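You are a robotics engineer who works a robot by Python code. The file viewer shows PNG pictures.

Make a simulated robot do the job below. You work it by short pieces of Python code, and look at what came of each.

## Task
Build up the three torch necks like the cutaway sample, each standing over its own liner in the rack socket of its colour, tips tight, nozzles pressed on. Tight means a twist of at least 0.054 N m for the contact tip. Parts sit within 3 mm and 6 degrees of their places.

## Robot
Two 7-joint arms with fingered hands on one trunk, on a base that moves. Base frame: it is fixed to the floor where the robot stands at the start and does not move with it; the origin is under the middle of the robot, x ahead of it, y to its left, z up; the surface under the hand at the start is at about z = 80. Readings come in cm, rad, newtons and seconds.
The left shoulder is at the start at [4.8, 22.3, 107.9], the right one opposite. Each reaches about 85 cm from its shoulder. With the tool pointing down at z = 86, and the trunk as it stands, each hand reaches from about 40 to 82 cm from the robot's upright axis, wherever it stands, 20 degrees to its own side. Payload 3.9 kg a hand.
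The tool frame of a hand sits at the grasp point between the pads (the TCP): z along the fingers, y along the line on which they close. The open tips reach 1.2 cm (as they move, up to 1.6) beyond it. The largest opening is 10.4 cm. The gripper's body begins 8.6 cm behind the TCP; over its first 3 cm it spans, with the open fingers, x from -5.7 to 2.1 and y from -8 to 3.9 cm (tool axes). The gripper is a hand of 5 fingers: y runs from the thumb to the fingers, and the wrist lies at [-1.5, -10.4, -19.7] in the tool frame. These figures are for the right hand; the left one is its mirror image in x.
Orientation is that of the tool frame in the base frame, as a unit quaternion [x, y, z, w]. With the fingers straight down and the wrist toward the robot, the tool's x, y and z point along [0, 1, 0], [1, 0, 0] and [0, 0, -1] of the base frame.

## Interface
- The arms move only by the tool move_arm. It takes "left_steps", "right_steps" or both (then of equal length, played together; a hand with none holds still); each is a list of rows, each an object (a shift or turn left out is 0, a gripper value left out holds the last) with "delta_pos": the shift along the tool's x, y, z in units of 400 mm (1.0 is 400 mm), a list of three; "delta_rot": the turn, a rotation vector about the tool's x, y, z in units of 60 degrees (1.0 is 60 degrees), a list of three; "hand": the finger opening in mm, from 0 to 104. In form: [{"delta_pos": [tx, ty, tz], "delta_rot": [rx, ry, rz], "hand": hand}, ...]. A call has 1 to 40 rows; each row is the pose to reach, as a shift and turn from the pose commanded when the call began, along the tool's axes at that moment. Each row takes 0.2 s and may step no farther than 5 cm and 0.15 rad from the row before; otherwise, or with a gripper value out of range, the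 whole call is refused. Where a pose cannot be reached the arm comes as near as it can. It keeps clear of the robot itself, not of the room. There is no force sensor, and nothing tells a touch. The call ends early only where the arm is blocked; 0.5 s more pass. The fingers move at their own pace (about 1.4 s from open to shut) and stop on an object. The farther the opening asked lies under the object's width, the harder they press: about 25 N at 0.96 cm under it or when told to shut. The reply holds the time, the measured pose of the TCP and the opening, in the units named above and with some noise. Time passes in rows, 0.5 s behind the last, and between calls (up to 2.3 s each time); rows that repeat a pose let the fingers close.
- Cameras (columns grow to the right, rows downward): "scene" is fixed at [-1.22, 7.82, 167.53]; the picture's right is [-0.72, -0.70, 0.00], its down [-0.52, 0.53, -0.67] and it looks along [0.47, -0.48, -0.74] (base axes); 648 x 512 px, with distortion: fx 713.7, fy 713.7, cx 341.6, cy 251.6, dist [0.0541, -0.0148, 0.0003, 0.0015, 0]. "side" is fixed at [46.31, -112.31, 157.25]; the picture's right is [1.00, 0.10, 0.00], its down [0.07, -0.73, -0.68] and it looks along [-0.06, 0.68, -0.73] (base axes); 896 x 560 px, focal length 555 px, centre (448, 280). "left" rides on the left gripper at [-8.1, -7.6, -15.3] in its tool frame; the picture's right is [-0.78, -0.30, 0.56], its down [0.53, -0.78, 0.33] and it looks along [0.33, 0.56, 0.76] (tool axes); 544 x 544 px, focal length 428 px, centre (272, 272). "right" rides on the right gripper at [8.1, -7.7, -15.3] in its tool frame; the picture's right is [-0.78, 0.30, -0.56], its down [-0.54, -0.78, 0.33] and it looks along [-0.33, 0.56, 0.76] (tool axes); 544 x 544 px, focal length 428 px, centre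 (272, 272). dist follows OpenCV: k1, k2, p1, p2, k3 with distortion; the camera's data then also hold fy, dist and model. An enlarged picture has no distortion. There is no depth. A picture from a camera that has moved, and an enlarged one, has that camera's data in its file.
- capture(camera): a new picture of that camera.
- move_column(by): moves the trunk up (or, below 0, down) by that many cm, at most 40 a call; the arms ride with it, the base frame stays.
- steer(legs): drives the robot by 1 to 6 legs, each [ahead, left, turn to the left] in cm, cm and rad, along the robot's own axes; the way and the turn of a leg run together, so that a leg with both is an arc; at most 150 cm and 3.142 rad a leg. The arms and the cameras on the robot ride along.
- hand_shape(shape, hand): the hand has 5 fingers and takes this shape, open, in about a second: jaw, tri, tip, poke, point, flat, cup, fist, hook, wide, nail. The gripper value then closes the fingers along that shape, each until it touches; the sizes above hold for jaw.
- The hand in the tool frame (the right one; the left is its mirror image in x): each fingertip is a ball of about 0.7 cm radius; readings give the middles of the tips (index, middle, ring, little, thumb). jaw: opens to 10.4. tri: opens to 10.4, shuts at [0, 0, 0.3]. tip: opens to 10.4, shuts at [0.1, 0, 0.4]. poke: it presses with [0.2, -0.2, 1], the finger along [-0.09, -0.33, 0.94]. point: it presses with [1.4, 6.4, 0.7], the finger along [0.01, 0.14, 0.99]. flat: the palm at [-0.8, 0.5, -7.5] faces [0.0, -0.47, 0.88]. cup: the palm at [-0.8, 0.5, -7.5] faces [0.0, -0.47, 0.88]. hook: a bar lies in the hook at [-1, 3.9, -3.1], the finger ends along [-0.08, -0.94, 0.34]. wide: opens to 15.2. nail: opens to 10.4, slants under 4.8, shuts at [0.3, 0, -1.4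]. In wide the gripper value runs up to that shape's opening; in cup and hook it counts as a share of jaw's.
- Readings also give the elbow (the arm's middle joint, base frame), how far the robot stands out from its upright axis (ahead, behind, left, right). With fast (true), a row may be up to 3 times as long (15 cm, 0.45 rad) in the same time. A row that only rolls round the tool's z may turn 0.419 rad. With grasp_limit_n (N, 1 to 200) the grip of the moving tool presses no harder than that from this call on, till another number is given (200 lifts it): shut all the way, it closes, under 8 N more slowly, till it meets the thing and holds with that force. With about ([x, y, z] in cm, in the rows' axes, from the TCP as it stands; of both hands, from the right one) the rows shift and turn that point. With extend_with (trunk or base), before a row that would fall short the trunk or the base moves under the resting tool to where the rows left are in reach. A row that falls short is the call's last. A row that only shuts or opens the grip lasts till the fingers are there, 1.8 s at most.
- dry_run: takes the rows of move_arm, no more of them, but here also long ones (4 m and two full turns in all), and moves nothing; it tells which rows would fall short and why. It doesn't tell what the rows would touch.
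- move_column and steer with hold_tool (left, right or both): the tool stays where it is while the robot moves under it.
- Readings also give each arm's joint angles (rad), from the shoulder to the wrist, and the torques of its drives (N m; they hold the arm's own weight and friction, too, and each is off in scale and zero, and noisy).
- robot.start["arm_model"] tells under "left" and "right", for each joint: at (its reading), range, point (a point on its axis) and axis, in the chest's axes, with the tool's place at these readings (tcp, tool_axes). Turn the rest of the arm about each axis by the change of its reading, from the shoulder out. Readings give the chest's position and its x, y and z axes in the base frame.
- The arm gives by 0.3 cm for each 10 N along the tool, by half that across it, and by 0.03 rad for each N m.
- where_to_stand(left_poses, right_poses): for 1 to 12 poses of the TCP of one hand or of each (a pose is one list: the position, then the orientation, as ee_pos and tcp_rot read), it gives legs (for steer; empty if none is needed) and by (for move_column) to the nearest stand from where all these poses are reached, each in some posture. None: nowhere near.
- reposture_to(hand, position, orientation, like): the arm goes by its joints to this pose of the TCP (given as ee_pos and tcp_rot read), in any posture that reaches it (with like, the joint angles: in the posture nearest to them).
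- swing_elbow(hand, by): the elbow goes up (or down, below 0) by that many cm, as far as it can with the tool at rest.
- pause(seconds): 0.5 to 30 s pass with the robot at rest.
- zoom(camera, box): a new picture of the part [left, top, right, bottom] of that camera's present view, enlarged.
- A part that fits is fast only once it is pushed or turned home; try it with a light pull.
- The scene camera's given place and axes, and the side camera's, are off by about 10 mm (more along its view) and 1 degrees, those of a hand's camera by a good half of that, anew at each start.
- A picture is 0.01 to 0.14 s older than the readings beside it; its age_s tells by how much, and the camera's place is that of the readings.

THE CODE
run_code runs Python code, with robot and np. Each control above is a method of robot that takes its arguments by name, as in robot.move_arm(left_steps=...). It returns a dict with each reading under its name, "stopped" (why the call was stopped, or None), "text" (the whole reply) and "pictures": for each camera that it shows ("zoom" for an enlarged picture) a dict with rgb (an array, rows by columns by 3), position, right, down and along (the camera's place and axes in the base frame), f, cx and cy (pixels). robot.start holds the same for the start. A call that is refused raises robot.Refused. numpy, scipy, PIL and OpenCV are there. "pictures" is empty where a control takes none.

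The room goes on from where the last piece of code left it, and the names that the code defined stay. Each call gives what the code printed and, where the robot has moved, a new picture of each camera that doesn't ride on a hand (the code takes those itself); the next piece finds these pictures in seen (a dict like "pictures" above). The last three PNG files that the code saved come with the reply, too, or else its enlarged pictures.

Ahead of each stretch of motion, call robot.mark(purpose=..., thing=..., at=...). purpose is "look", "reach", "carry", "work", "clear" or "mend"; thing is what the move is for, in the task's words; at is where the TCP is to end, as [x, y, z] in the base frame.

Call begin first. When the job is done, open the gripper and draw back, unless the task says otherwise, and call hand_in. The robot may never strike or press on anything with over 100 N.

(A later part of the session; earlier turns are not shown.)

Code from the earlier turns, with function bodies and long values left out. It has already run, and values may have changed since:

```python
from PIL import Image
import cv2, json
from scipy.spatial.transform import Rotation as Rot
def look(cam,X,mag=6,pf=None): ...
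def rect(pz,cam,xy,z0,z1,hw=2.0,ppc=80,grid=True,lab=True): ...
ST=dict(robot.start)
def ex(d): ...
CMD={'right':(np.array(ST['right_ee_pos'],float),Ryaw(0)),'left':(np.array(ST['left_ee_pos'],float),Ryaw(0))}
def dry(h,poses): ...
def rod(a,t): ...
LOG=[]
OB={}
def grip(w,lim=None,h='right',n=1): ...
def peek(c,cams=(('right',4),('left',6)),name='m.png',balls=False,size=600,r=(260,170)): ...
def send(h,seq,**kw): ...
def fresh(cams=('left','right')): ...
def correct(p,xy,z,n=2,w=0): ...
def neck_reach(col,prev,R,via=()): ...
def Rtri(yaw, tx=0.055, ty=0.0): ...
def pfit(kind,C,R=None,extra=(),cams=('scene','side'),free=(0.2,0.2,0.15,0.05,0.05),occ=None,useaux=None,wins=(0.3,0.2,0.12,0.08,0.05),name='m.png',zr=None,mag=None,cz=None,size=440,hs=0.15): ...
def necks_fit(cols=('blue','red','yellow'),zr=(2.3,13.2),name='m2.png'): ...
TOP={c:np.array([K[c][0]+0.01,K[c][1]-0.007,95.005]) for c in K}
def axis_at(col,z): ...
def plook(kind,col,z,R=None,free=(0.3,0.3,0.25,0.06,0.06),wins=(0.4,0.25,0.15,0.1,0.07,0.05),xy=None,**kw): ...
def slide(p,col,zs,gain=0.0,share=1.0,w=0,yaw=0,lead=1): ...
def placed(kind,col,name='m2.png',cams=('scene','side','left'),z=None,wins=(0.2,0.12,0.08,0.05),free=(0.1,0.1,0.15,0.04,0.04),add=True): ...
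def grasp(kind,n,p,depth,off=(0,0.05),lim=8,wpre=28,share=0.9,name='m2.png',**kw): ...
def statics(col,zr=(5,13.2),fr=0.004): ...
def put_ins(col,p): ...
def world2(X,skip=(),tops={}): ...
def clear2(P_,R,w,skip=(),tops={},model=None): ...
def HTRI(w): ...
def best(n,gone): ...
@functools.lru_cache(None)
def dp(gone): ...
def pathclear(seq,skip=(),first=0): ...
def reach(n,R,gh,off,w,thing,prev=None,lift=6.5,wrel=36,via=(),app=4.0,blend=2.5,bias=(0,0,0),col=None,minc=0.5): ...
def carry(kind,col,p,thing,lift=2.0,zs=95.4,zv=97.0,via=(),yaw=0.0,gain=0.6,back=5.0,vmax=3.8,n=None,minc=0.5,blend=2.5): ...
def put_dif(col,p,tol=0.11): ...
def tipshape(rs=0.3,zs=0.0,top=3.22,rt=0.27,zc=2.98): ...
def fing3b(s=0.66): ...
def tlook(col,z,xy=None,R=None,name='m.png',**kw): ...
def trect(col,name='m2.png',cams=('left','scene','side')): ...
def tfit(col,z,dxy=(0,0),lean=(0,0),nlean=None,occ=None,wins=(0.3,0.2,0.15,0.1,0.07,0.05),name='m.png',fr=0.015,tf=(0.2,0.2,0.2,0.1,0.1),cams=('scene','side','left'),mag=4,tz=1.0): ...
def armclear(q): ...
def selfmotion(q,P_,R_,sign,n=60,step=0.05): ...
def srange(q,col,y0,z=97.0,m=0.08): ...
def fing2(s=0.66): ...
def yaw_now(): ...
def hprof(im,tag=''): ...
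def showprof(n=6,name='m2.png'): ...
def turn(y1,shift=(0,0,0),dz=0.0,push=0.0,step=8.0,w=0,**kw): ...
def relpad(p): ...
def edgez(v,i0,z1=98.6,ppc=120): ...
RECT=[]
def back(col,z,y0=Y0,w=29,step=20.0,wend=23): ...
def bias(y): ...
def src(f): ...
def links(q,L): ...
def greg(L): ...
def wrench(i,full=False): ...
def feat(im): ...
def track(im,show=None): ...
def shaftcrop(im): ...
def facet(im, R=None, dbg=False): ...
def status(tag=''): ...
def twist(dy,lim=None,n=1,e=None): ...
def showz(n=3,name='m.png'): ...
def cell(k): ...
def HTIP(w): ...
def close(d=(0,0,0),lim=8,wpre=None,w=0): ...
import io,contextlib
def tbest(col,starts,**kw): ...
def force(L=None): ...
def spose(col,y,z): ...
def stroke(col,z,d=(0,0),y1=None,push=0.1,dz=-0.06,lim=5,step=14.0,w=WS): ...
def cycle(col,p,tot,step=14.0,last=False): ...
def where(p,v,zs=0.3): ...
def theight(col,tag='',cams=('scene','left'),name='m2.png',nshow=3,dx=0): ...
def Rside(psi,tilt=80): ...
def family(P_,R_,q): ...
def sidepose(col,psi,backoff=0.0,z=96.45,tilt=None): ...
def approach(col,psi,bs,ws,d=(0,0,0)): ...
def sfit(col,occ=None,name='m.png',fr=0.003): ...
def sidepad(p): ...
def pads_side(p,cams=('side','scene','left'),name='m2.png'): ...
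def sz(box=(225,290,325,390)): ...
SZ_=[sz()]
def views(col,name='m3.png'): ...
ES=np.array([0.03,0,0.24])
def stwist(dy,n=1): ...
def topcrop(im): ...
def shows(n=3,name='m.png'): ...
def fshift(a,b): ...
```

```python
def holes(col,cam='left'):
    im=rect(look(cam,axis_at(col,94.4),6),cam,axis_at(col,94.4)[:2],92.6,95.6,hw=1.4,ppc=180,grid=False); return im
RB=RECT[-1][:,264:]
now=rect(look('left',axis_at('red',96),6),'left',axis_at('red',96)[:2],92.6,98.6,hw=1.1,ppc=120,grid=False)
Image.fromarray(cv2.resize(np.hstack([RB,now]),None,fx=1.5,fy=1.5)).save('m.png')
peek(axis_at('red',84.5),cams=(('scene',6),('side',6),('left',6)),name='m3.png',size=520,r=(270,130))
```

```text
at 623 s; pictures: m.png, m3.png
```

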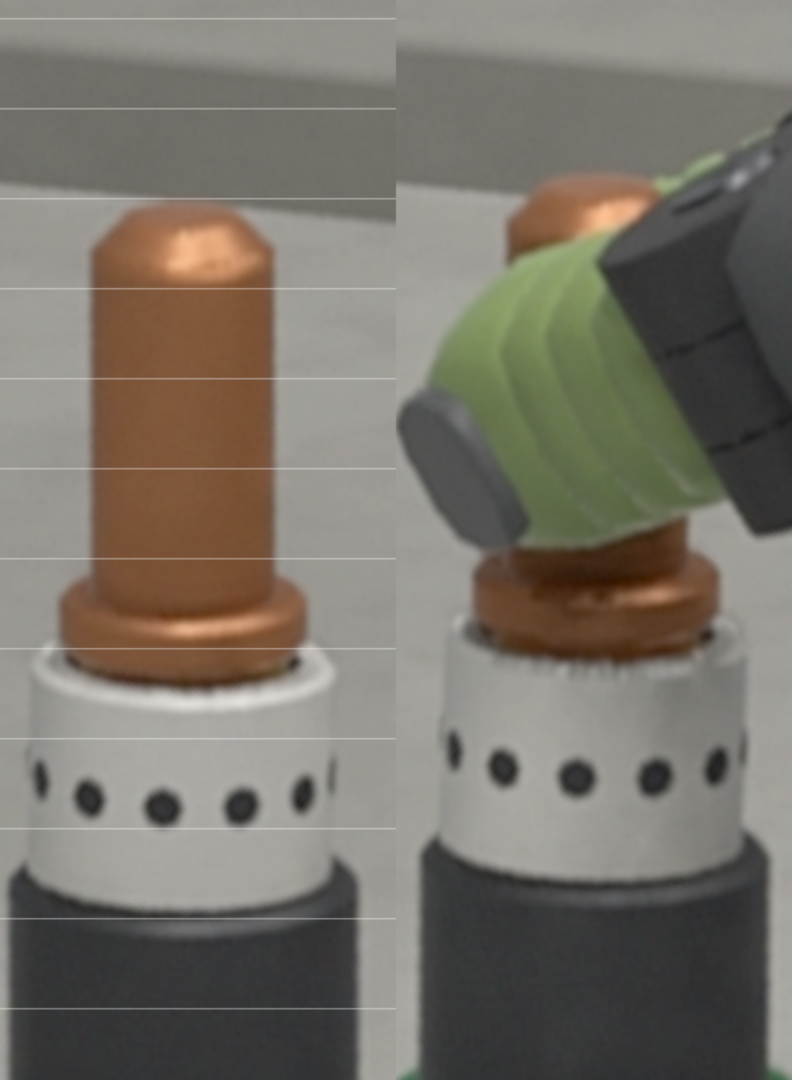

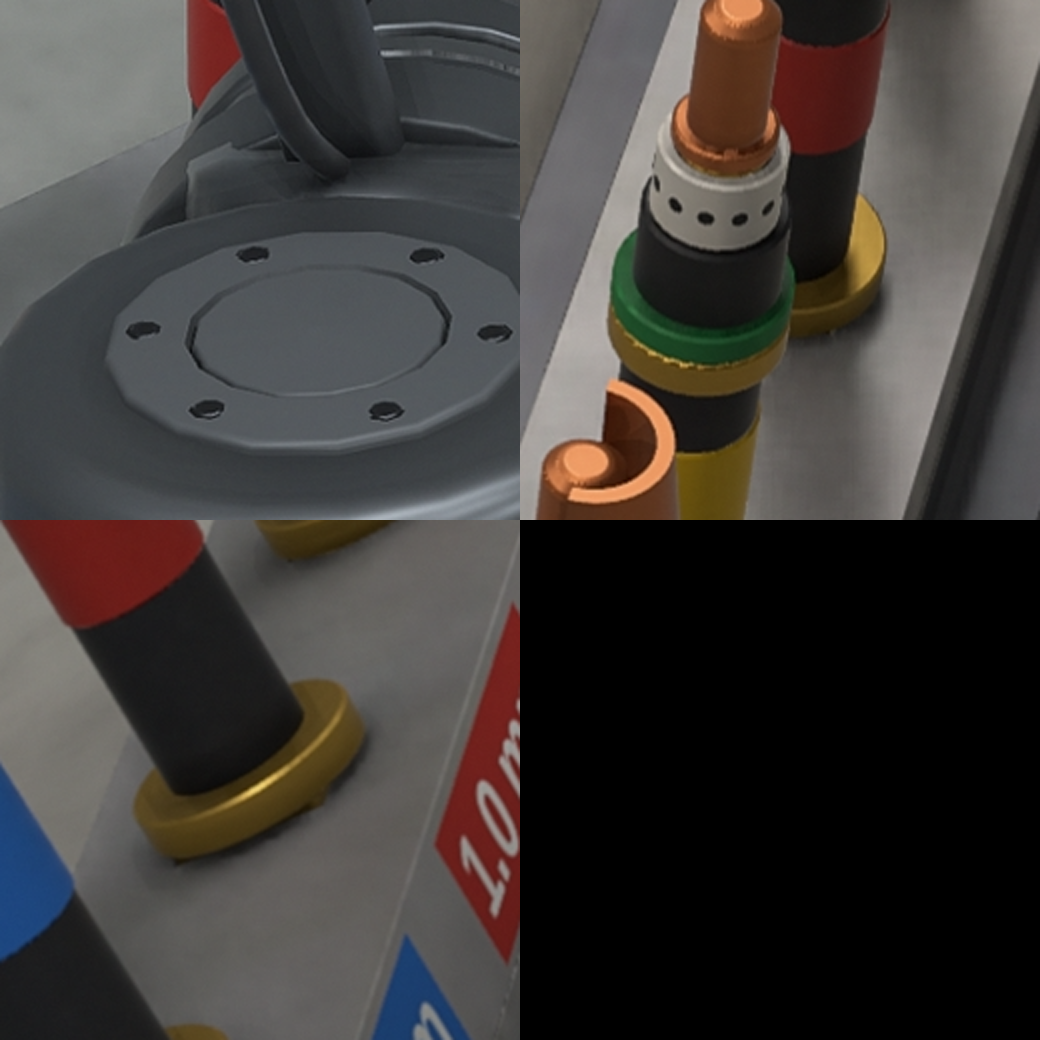

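```python
for L in LOG[-8:]: print(L['time_s'],L['right_width'],force(L).round(1))
c,R=CMD['right']; R_=rod([0,0,1],np.radians(-8))@R; t=dry('right',[(c+R@ES-R_@ES,R_)]); print(t[:200])
if 'fall short' not in t:
    stwist(8.0); SZ_.append(sz()); shows(3)
    for s_ in SZ_[-2:]: print(str(fshift(SZ_[-3],s_)).replace('np.float32','').replace('np.float64',''))
    print(ST['right_elbow'])
```

```text
613.3 9.94 [-1.3  0.4 -0.2]
617.1 2.04 [ 0.5  0.  -0.6]
617.8 1.67 [-0.1  0.1  0. ]
619.8 1.0 [-0.9  0.1 -2.7]
620.4 1.0 [ 0.3  0.8 -3.2]
621.0 0.98 [-0.2  1.  -2.8]
621.7 0.86 [ 0.2  0.6 -2.8]
622.6 0.84 [-0.6  1.9 -2.5]
every row is in reach
right fingertips at the last pose, as now bent (base frame): [[52.6, -45.1, 96.5], [47.3, -41.7, 97.9], [46.3, -41.1, 96.7], [45.5, -40.7, 95.7], [53.0, -43.4, 96.5]]
t 623.4 right pos [ 52.72 -44.04  96.67] err [-0.04   0.045  0.094] roterr(deg) [ 0.075 -0.041  0.264] w 0.8 q [1.129, 1.08, -1.21, 2.042, 0.054, -1.948, 3.023]
psi -20.9 [0.07, 1.06, 0.28] [-0.02, -0.77, 0.19] F [ 0.7  1.4 -4.6]
shaft shift px -5 -9 0.81
shaft shift px -4 -12 0.78
shaft shift px -7 -12 0.71
{'idx tip': ((2.2), (-0.2), 0.97), 'idx joint': ((0.2), (-1.2), 0.98), 'th tip': ((4.7), (-4.8), 0.98), 'th joint': ((4.0), (-3.7), 0.98)}
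{'idx tip': ((2.8), (0.2), 0.91), 'idx joint': ((0.5), (-1.3), 0.95), 'th tip': ((2.8), (-6.2), 0.99), 'th joint': ((3.3), (-8.8), 0.94)}
[18.54, -50.36, 103.04]
at 623 s; pictures: scene, side, m.png
```

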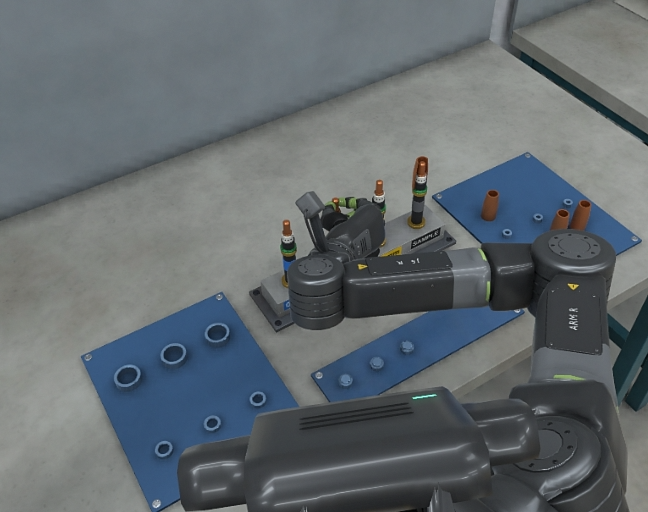

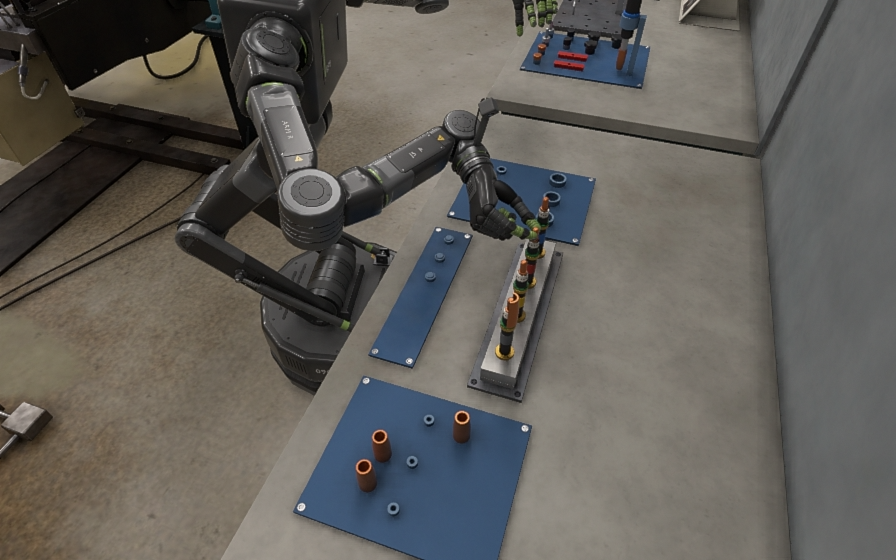

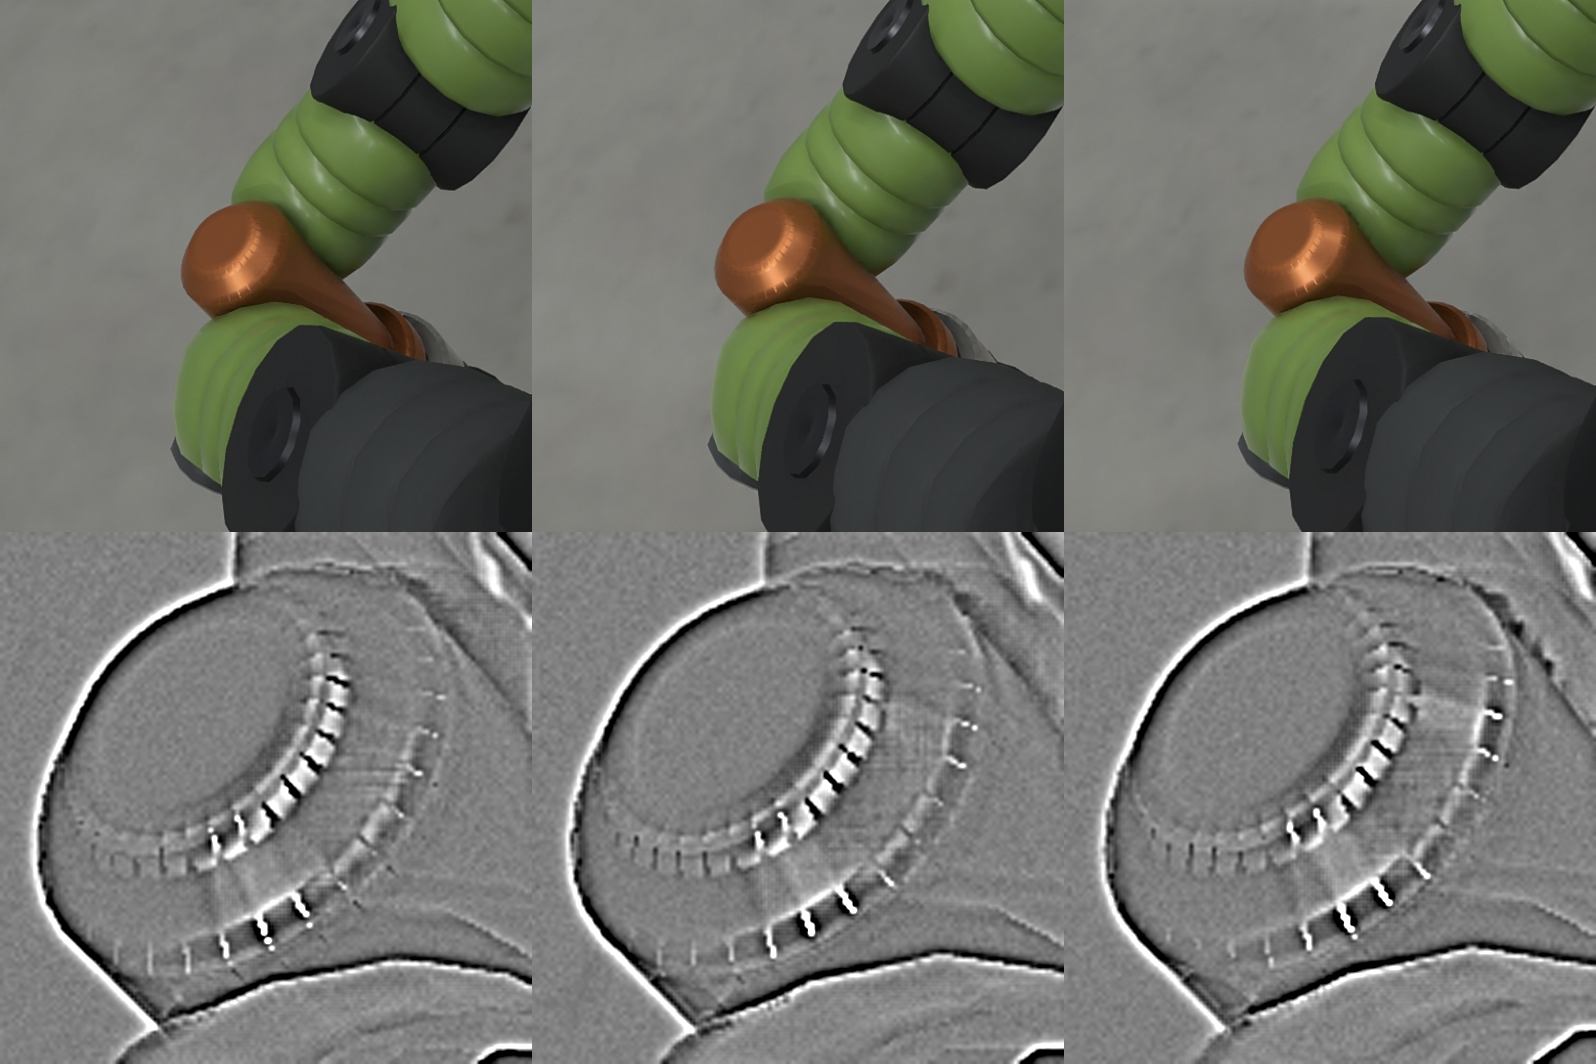

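```python
now2=rect(look('left',axis_at('red',96),6),'left',axis_at('red',96)[:2],92.6,98.6,hw=1.1,ppc=120,grid=False)
sa=np.array([OB['samp'][0],OB['samp'][1],95.5])
ims=[RB,now,now2]+[rect(look('left',a_,6),'left',a_[:2],92.6,98.6,hw=1.1,ppc=120,grid=False) for a_ in (axis_at('blue',95.5),axis_at('yellow',95.5),sa)]
Image.fromarray(np.hstack(ims)).save('m.png')
ims=[rect(look('scene',a_,6),'scene',a_[:2],92.6,98.6,hw=1.4,ppc=140,grid=False) for a_ in (axis_at('blue',95.5),axis_at('yellow',95.5),sa)]
Image.fromarray(np.hstack(ims)).save('m2.png')
peek(axis_at('red',84.5),cams=(('side',6),('left',6)),name='m3.png',size=520,r=(270,130))
```

```text
at 623 s; pictures: m.png, m2.png, m3.png
```

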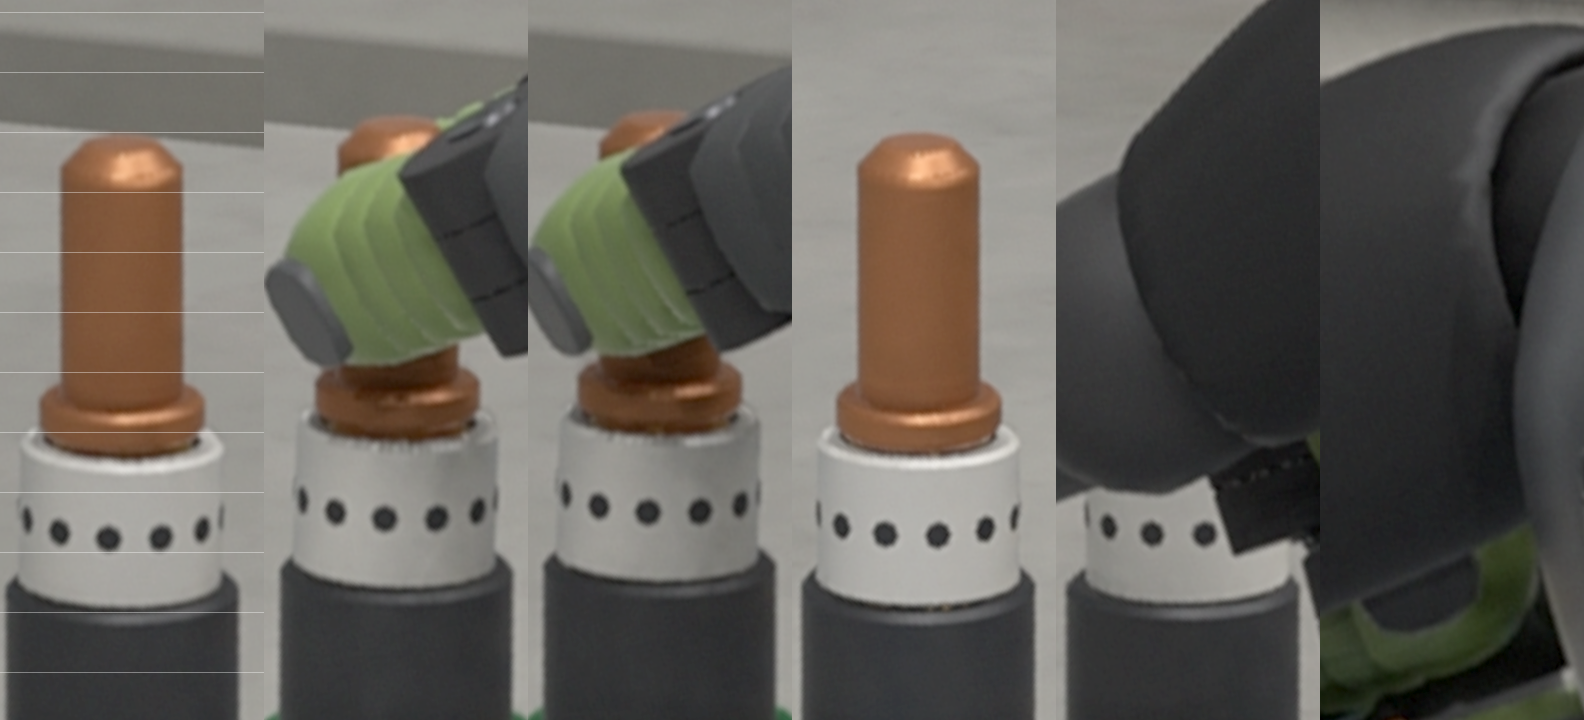

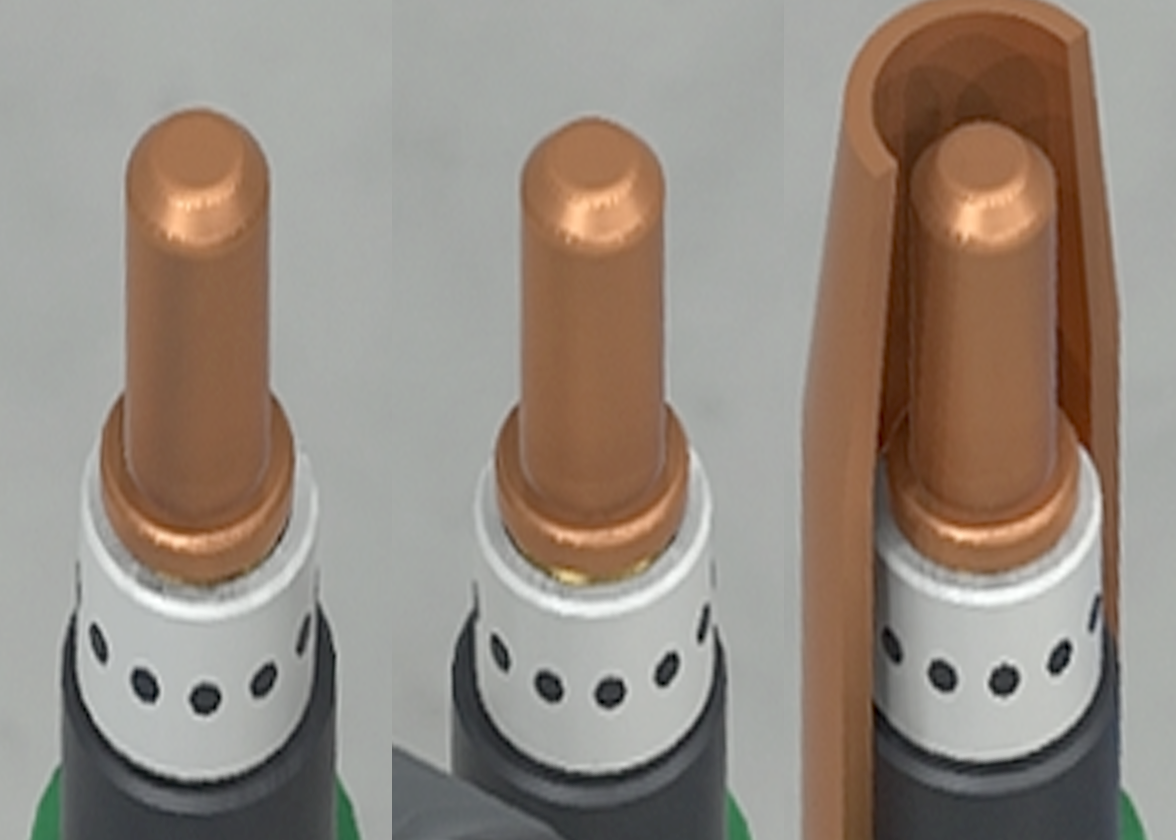

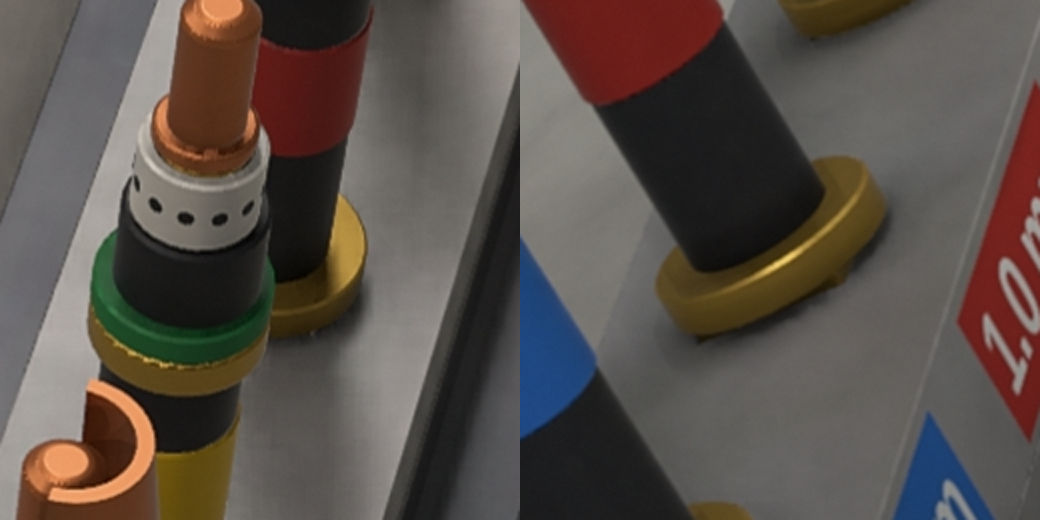

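```python
c,R=CMD['right']; A=c+R@ES; seq=[(c+[0,0,-0.1],R,19)]
for u in (0.15,0.4,0.65,0.87,1.0):
    R_=rod([0,0,1],np.radians(31*u))@R; seq.append((A-R_@ES+[0,0,0.15*u],R_,19 if u<1 else 14))
send('right',seq); fresh(); SZ_.append(sz()); print(force().round(1))
with contextlib.redirect_stdout(io.StringIO()): p=sfit('red')
print('h',p['h'].round(3),'neck top',(p['ntop']-TOP['red']).round(3))
d=pads_side(p); shows(2)
```

```text
t 626.6 right pos [ 52.65 -44.1   96.77] err [-0.098  0.11   0.044] roterr(deg) [ 0.042  0.017 -0.22 ] w 1.12 q [0.895, 1.459, -1.059, 2.162, 0.054, -1.183, 2.964]
[-0.4  0.5 -0.5]
h 94.256 neck top [-0.026 -0.048  0.002]
shaft minus pad middle: ahead -0.131 across -0.050 height 2.37 pads [0.07 1.44 0.41] [-0.1  -1.27  0.46] [{'right': 0.67, 'side': 0.57, 'scene': 0.69, 'left': 0.79}, {'right': 0.76, 'side': 0.4, 'scene': 0.7, 'left': 0.49}]
shaft shift px -7 -12 0.71
shaft shift px 2 19 0.9
at 627 s; pictures: scene, side, m2.png, m.png
```

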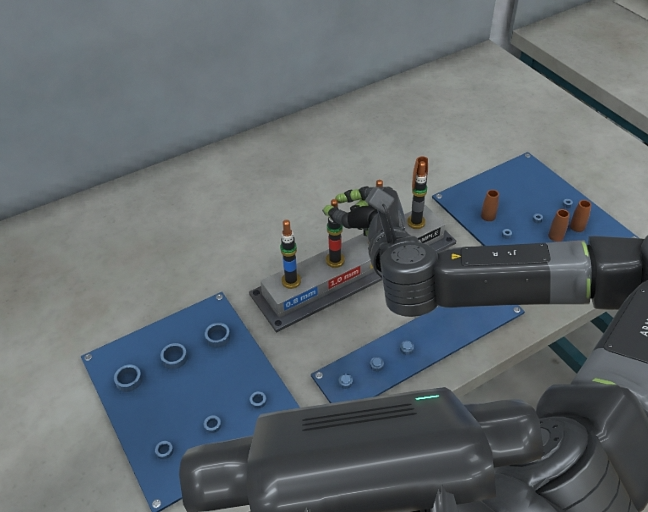

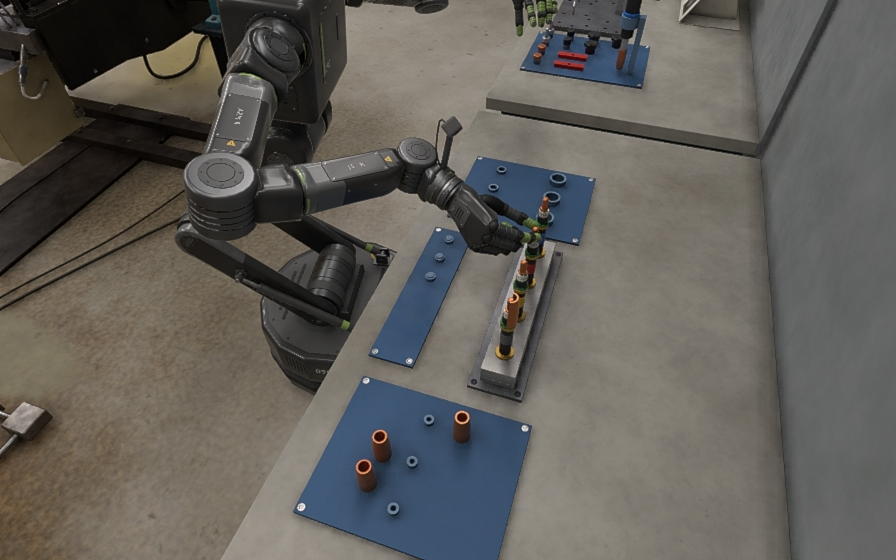

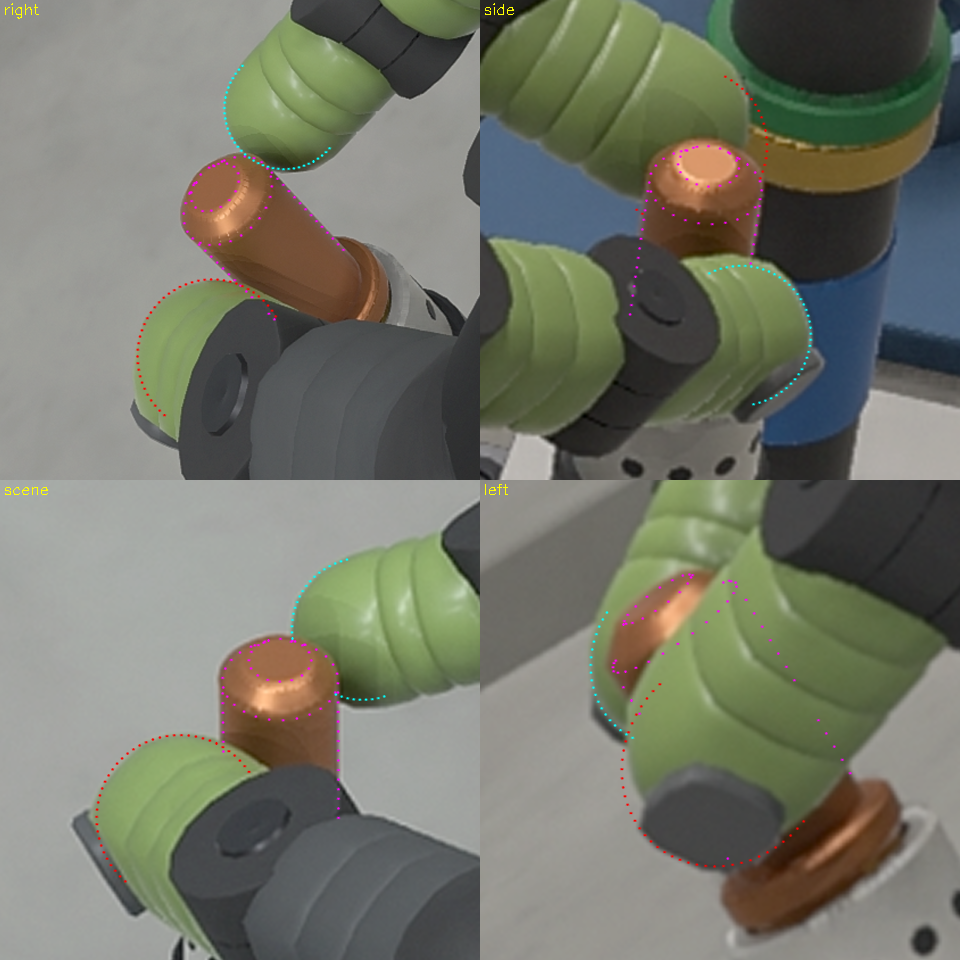

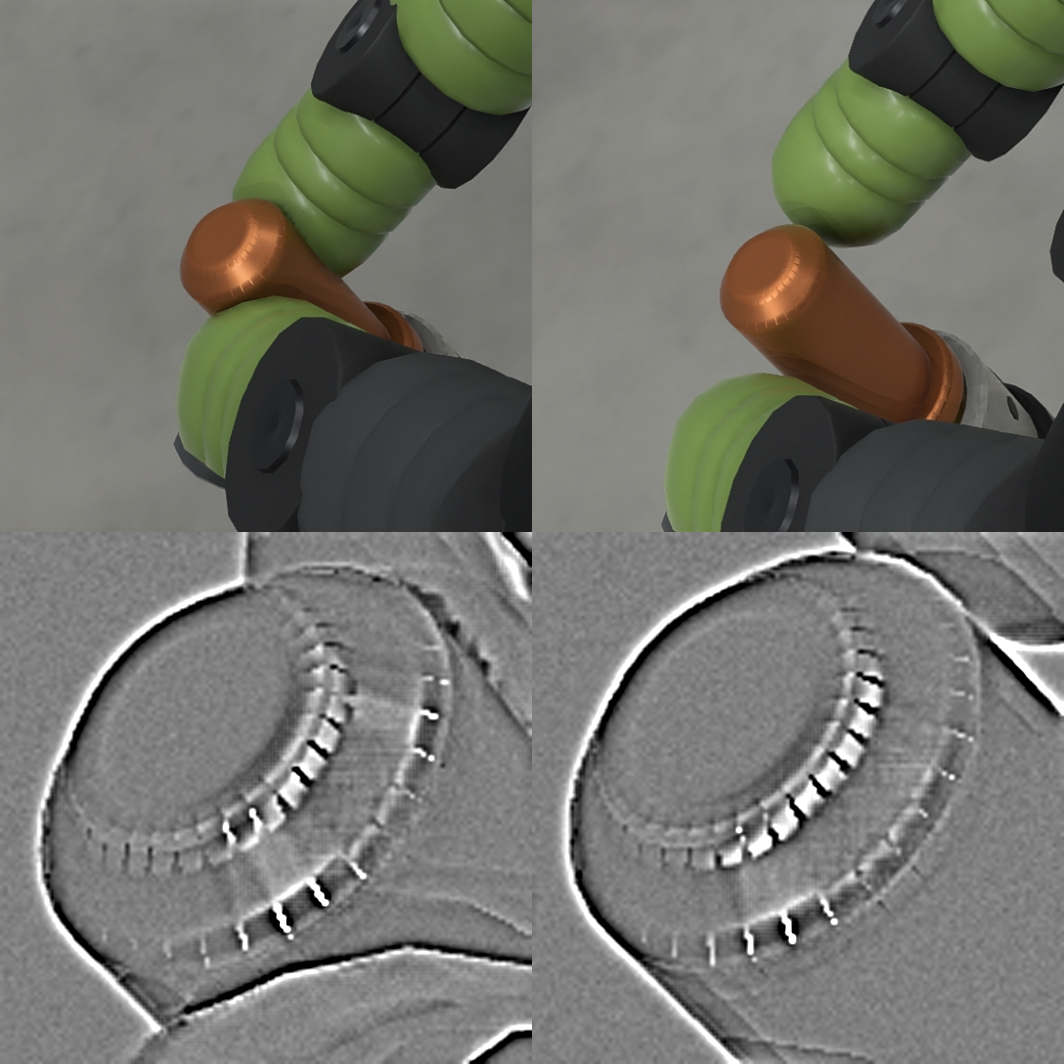

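```python
c,R=CMD['right']; hz=np.array([np.cos(np.radians(10)),np.sin(np.radians(10)),0]); F0_=force()
close(-0.05*hz,lim=10); SZ_.append(sz()); print('F',force().round(1)); LV=[]
def lview(): LV.append(rect(look('left',axis_at('red',96),6),'left',axis_at('red',96)[:2],94.0,98.0,hw=1.6,ppc=150,grid=False))
lview(); c,R=CMD['right']
send('right',[(c+[0,0,-0.2],R,0),(c+[0,0,-0.4],R,0)]); fresh(); SZ_.append(sz()); lview(); print('F',force().round(1),ST['right_fingertips'][0],ST['right_fingertips'][4])
Image.fromarray(np.hstack([cv2.resize(s_,(700,700)) for s_ in SZ_[-2:]])).save('m.png'); Image.fromarray(np.hstack(LV)).save('m2.png')
print(str(fshift(SZ_[-2],SZ_[-1])).replace('np.float32','').replace('np.float64',''))
```

```text
t 628.1 right pos [ 52.66 -44.15  96.66] err [-0.038  0.068 -0.066] roterr(deg) [ 0.137  0.025 -0.156] w 0.5 q [0.894, 1.461, -1.061, 2.164, 0.054, -1.182, 2.965]
[[0.21, 0.94, 0.33], [-0.83, -0.31, -5.43], [-2.54, -0.74, -6.07], [-3.6, -0.76, -6.78], [-0.02, -0.98, 0.24]]
F [ 0.2  0.3 -2.3]
t 628.9 right pos [ 52.76 -44.34  96.54] err [ 0.062 -0.122  0.214] roterr(deg) [ 0.151 -0.133 -0.153] w 0.46 q [0.888, 1.457, -1.063, 2.159, 0.042, -1.182, 2.972]
F [0.1 0.6 2.9] [0.21, 0.94, 0.33] [0.09, -0.97, 0.27]
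{'idx tip': ((-1.4), (-0.7), 0.99), 'idx joint': ((-1.2), (-0.7), 0.99), 'th tip': ((-7.8), (-5.5), 0.99), 'th joint': ((-6.5), (-7.2), 0.97)}
at 629 s; pictures: scene, side, m.png, m2.png
```

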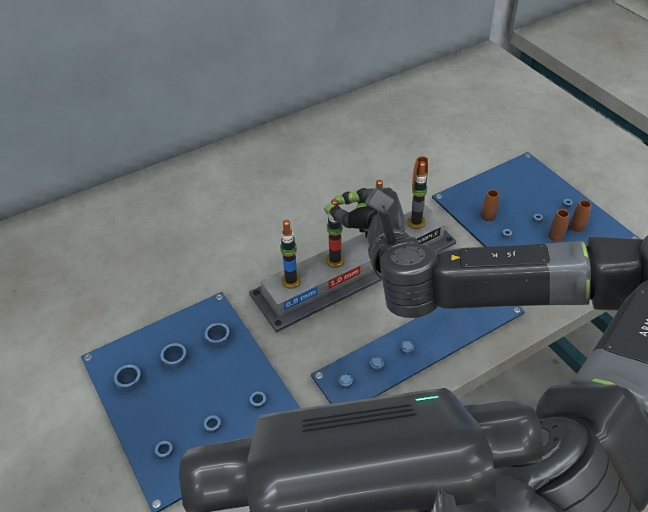

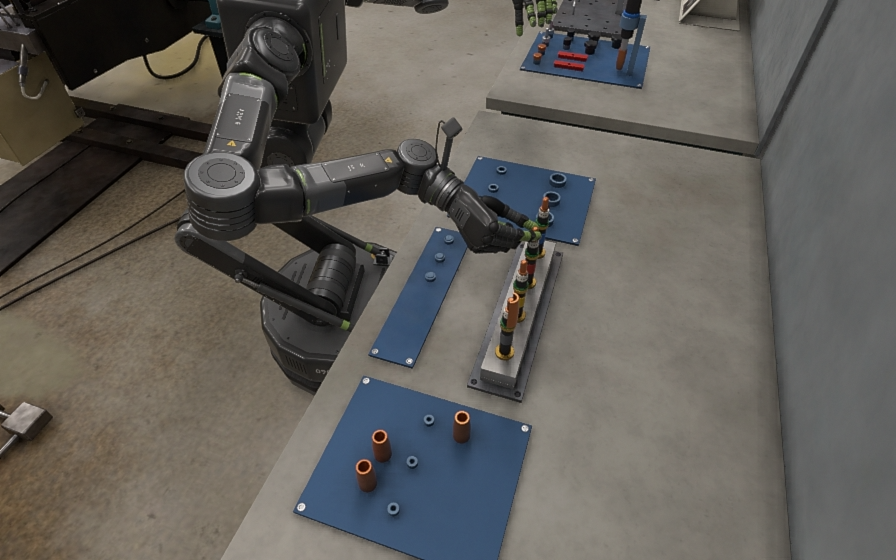

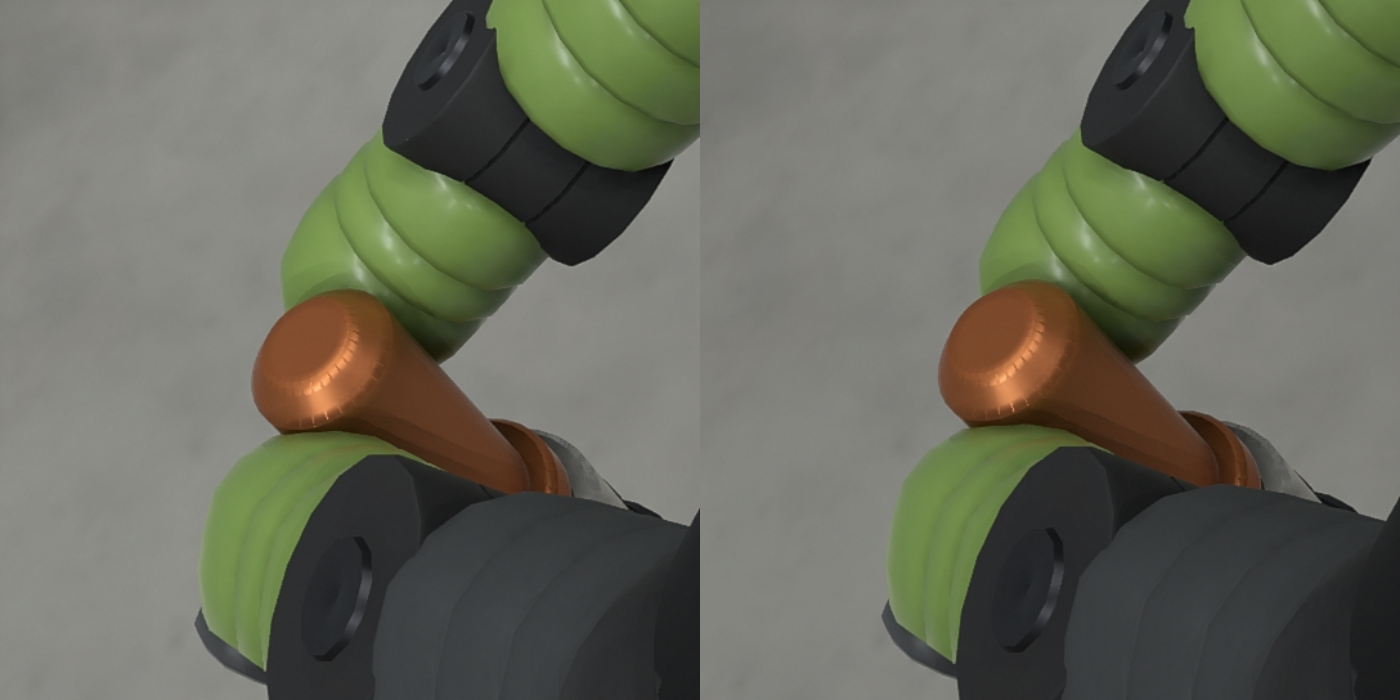

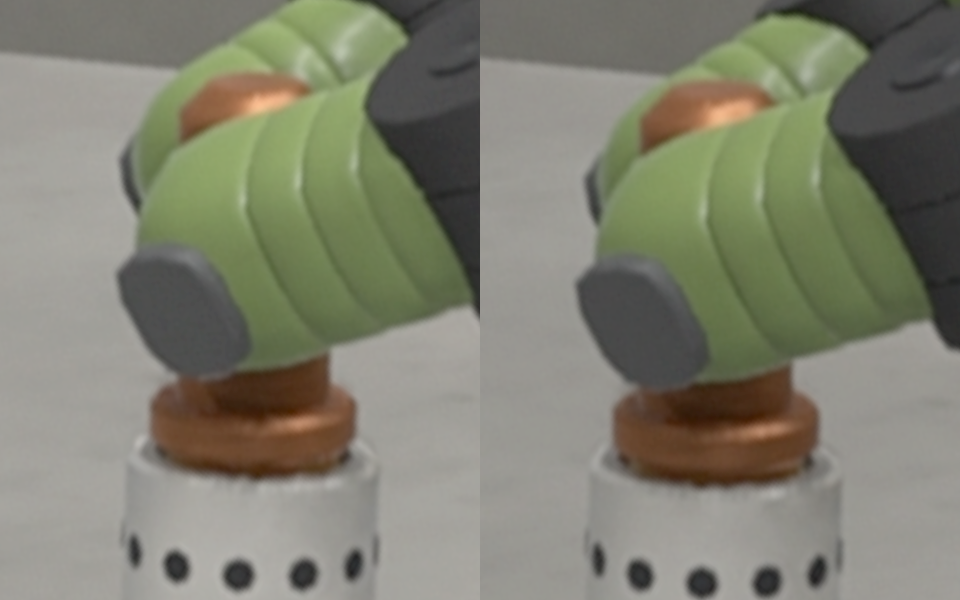

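```python
import inspect
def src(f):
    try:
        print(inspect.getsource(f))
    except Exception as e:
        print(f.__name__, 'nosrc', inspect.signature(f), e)
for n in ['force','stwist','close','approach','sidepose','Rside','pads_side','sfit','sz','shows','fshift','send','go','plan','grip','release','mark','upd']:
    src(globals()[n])
```

```text
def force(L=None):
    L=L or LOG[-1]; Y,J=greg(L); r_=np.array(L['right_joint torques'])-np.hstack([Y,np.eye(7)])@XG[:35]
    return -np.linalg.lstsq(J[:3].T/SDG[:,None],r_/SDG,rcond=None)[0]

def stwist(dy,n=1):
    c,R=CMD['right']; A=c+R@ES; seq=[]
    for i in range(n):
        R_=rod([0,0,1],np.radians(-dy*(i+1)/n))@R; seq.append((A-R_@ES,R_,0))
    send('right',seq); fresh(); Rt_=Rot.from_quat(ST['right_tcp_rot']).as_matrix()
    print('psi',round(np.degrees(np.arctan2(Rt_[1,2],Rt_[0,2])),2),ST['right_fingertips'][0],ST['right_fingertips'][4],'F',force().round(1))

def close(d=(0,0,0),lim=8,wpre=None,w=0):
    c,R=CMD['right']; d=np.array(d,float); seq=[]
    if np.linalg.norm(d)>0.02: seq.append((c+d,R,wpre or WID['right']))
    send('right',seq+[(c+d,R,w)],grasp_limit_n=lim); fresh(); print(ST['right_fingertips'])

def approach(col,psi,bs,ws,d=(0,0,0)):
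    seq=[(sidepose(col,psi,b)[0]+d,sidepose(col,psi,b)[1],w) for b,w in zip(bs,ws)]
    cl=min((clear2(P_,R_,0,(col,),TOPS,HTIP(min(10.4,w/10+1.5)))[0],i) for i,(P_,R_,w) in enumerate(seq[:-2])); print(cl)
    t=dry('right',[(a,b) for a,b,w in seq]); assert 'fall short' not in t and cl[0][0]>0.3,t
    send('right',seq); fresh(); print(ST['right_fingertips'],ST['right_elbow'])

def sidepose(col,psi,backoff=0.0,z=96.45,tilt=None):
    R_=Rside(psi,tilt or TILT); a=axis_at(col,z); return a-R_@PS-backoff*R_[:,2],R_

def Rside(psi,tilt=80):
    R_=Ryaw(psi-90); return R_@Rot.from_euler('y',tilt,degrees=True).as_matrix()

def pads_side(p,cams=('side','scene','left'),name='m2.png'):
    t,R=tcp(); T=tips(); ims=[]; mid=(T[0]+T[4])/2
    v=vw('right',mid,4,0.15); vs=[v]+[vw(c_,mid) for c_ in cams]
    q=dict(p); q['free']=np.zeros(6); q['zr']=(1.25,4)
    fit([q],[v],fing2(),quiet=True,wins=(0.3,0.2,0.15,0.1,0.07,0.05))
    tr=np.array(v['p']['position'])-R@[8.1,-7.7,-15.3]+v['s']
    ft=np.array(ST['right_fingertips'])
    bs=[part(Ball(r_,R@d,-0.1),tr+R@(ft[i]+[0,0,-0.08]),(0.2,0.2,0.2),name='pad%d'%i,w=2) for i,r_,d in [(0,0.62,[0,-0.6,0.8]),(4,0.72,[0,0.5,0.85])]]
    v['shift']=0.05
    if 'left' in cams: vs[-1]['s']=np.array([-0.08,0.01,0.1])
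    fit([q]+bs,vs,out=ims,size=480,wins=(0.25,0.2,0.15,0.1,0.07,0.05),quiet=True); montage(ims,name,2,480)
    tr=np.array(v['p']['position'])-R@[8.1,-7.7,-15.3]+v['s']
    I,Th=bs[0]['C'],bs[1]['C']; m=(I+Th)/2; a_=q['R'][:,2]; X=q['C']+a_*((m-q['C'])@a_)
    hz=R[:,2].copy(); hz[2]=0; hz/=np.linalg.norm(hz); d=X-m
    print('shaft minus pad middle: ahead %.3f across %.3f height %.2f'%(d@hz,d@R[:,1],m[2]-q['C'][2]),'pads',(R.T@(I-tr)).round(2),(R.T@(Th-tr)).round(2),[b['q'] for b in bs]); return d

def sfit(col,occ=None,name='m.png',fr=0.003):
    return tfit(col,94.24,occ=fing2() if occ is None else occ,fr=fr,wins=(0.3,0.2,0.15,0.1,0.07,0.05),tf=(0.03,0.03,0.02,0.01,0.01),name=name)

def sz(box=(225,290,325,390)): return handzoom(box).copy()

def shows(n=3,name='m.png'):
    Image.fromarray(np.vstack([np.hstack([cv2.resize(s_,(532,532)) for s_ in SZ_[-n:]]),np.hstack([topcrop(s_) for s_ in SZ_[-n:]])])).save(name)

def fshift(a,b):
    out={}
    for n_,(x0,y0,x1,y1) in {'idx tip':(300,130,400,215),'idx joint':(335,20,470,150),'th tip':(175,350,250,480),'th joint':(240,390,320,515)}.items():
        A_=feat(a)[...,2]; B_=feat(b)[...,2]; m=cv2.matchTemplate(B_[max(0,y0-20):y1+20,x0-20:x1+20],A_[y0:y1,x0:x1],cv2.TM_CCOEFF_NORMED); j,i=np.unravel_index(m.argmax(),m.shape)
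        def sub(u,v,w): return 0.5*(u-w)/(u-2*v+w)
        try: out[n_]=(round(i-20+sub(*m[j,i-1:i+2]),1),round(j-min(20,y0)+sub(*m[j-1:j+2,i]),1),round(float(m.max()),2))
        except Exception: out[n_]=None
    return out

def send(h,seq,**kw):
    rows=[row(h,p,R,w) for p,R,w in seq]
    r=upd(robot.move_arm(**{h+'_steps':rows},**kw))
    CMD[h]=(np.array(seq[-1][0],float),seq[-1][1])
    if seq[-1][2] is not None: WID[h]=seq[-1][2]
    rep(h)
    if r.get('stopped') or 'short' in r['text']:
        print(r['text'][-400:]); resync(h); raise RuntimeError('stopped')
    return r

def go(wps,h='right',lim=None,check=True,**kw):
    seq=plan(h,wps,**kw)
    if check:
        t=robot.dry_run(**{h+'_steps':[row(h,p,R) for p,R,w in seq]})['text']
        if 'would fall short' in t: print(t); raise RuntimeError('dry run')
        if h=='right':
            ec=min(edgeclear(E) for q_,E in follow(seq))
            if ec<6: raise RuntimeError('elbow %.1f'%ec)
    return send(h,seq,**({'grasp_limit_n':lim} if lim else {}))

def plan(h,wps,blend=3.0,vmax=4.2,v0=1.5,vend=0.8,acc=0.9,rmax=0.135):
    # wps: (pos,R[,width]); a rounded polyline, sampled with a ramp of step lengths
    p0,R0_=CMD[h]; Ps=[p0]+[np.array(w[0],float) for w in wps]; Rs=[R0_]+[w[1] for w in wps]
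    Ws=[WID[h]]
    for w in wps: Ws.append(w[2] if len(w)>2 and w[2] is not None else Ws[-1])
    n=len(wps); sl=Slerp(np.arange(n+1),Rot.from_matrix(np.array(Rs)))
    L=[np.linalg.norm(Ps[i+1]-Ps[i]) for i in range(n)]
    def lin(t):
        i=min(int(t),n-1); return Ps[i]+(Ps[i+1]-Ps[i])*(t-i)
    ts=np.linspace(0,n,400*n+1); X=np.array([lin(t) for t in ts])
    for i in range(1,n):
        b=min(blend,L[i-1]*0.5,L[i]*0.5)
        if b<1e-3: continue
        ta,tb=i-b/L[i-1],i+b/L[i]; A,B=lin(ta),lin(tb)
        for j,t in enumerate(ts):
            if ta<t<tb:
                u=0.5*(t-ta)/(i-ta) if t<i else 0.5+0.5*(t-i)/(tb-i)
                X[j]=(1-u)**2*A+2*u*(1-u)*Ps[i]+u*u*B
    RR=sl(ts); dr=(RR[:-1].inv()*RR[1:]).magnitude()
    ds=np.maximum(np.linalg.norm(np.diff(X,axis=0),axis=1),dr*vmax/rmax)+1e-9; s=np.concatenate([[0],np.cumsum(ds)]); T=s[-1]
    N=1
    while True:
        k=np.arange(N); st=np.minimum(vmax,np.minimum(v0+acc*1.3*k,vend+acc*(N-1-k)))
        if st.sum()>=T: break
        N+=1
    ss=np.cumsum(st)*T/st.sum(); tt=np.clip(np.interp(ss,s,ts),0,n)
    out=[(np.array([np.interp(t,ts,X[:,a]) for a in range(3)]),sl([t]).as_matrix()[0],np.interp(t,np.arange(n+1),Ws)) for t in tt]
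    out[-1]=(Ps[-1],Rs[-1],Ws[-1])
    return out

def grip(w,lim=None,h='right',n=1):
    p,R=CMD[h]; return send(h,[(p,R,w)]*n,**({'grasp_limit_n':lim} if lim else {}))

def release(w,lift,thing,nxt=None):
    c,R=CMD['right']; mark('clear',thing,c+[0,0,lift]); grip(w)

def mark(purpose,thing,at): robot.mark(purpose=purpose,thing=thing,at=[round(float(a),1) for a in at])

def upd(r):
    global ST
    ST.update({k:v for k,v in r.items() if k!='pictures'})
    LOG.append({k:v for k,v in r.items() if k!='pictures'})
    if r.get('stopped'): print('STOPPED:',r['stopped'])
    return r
at 629 s; pictures: none, as the robot has not moved
```

```python
print(CMD['right'][0], ST['right_ee_pos'] if 'right_ee_pos' in ST else [k for k in ST])
for L in LOG[-8:]:
    print(round(L['time'],1) if 'time' in L else '', L.get('right_ee_pos'), L['right_fingertips'][0], L['right_fingertips'][4], force(L).round(1))
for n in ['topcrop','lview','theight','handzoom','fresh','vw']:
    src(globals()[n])
fresh()
SZ_.append(sz()); shows(3)
```

```text
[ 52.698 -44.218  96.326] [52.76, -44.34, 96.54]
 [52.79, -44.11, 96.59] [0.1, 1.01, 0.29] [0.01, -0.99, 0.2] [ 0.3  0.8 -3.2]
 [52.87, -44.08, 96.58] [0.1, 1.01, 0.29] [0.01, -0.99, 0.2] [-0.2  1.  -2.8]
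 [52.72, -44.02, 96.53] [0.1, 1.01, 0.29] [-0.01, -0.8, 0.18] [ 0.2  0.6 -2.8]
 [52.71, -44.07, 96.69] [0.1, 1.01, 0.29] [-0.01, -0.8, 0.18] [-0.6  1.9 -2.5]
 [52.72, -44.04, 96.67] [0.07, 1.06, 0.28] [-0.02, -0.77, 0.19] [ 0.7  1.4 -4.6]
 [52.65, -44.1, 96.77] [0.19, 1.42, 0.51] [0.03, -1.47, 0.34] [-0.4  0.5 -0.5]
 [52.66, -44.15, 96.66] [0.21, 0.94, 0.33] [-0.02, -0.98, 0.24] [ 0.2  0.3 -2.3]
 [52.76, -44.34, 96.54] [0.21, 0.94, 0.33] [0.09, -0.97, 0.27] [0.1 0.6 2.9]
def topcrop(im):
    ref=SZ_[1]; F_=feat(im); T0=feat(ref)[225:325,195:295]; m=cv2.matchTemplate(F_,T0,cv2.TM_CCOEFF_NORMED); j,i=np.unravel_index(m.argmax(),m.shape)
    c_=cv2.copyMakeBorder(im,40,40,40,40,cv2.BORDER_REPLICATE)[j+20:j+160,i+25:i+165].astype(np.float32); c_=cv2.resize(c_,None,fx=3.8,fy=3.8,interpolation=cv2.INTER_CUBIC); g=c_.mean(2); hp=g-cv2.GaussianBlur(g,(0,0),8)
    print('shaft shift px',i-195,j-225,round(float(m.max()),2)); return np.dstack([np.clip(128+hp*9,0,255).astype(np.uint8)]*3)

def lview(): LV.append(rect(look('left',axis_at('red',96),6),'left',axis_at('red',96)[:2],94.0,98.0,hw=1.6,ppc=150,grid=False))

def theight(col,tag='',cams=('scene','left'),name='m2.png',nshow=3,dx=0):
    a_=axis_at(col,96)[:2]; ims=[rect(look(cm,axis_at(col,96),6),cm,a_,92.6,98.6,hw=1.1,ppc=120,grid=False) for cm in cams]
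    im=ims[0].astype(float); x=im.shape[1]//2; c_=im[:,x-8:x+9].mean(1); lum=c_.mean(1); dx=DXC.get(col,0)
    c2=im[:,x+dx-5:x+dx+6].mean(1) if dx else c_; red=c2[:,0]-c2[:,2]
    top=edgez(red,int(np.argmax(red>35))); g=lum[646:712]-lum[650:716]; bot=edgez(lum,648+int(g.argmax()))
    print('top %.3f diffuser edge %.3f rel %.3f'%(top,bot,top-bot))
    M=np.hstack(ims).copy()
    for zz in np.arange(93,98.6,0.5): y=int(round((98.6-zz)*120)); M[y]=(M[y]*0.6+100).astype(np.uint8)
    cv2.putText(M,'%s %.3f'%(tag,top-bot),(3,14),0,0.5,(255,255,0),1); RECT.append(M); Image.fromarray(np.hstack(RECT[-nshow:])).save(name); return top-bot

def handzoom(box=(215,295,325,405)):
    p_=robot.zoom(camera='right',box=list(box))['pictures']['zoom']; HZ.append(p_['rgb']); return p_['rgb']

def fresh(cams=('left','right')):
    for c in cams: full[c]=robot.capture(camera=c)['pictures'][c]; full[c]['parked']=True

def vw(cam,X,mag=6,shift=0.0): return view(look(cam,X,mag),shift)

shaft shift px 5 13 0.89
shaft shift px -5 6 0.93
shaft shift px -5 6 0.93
at 629 s; pictures: m.png
```

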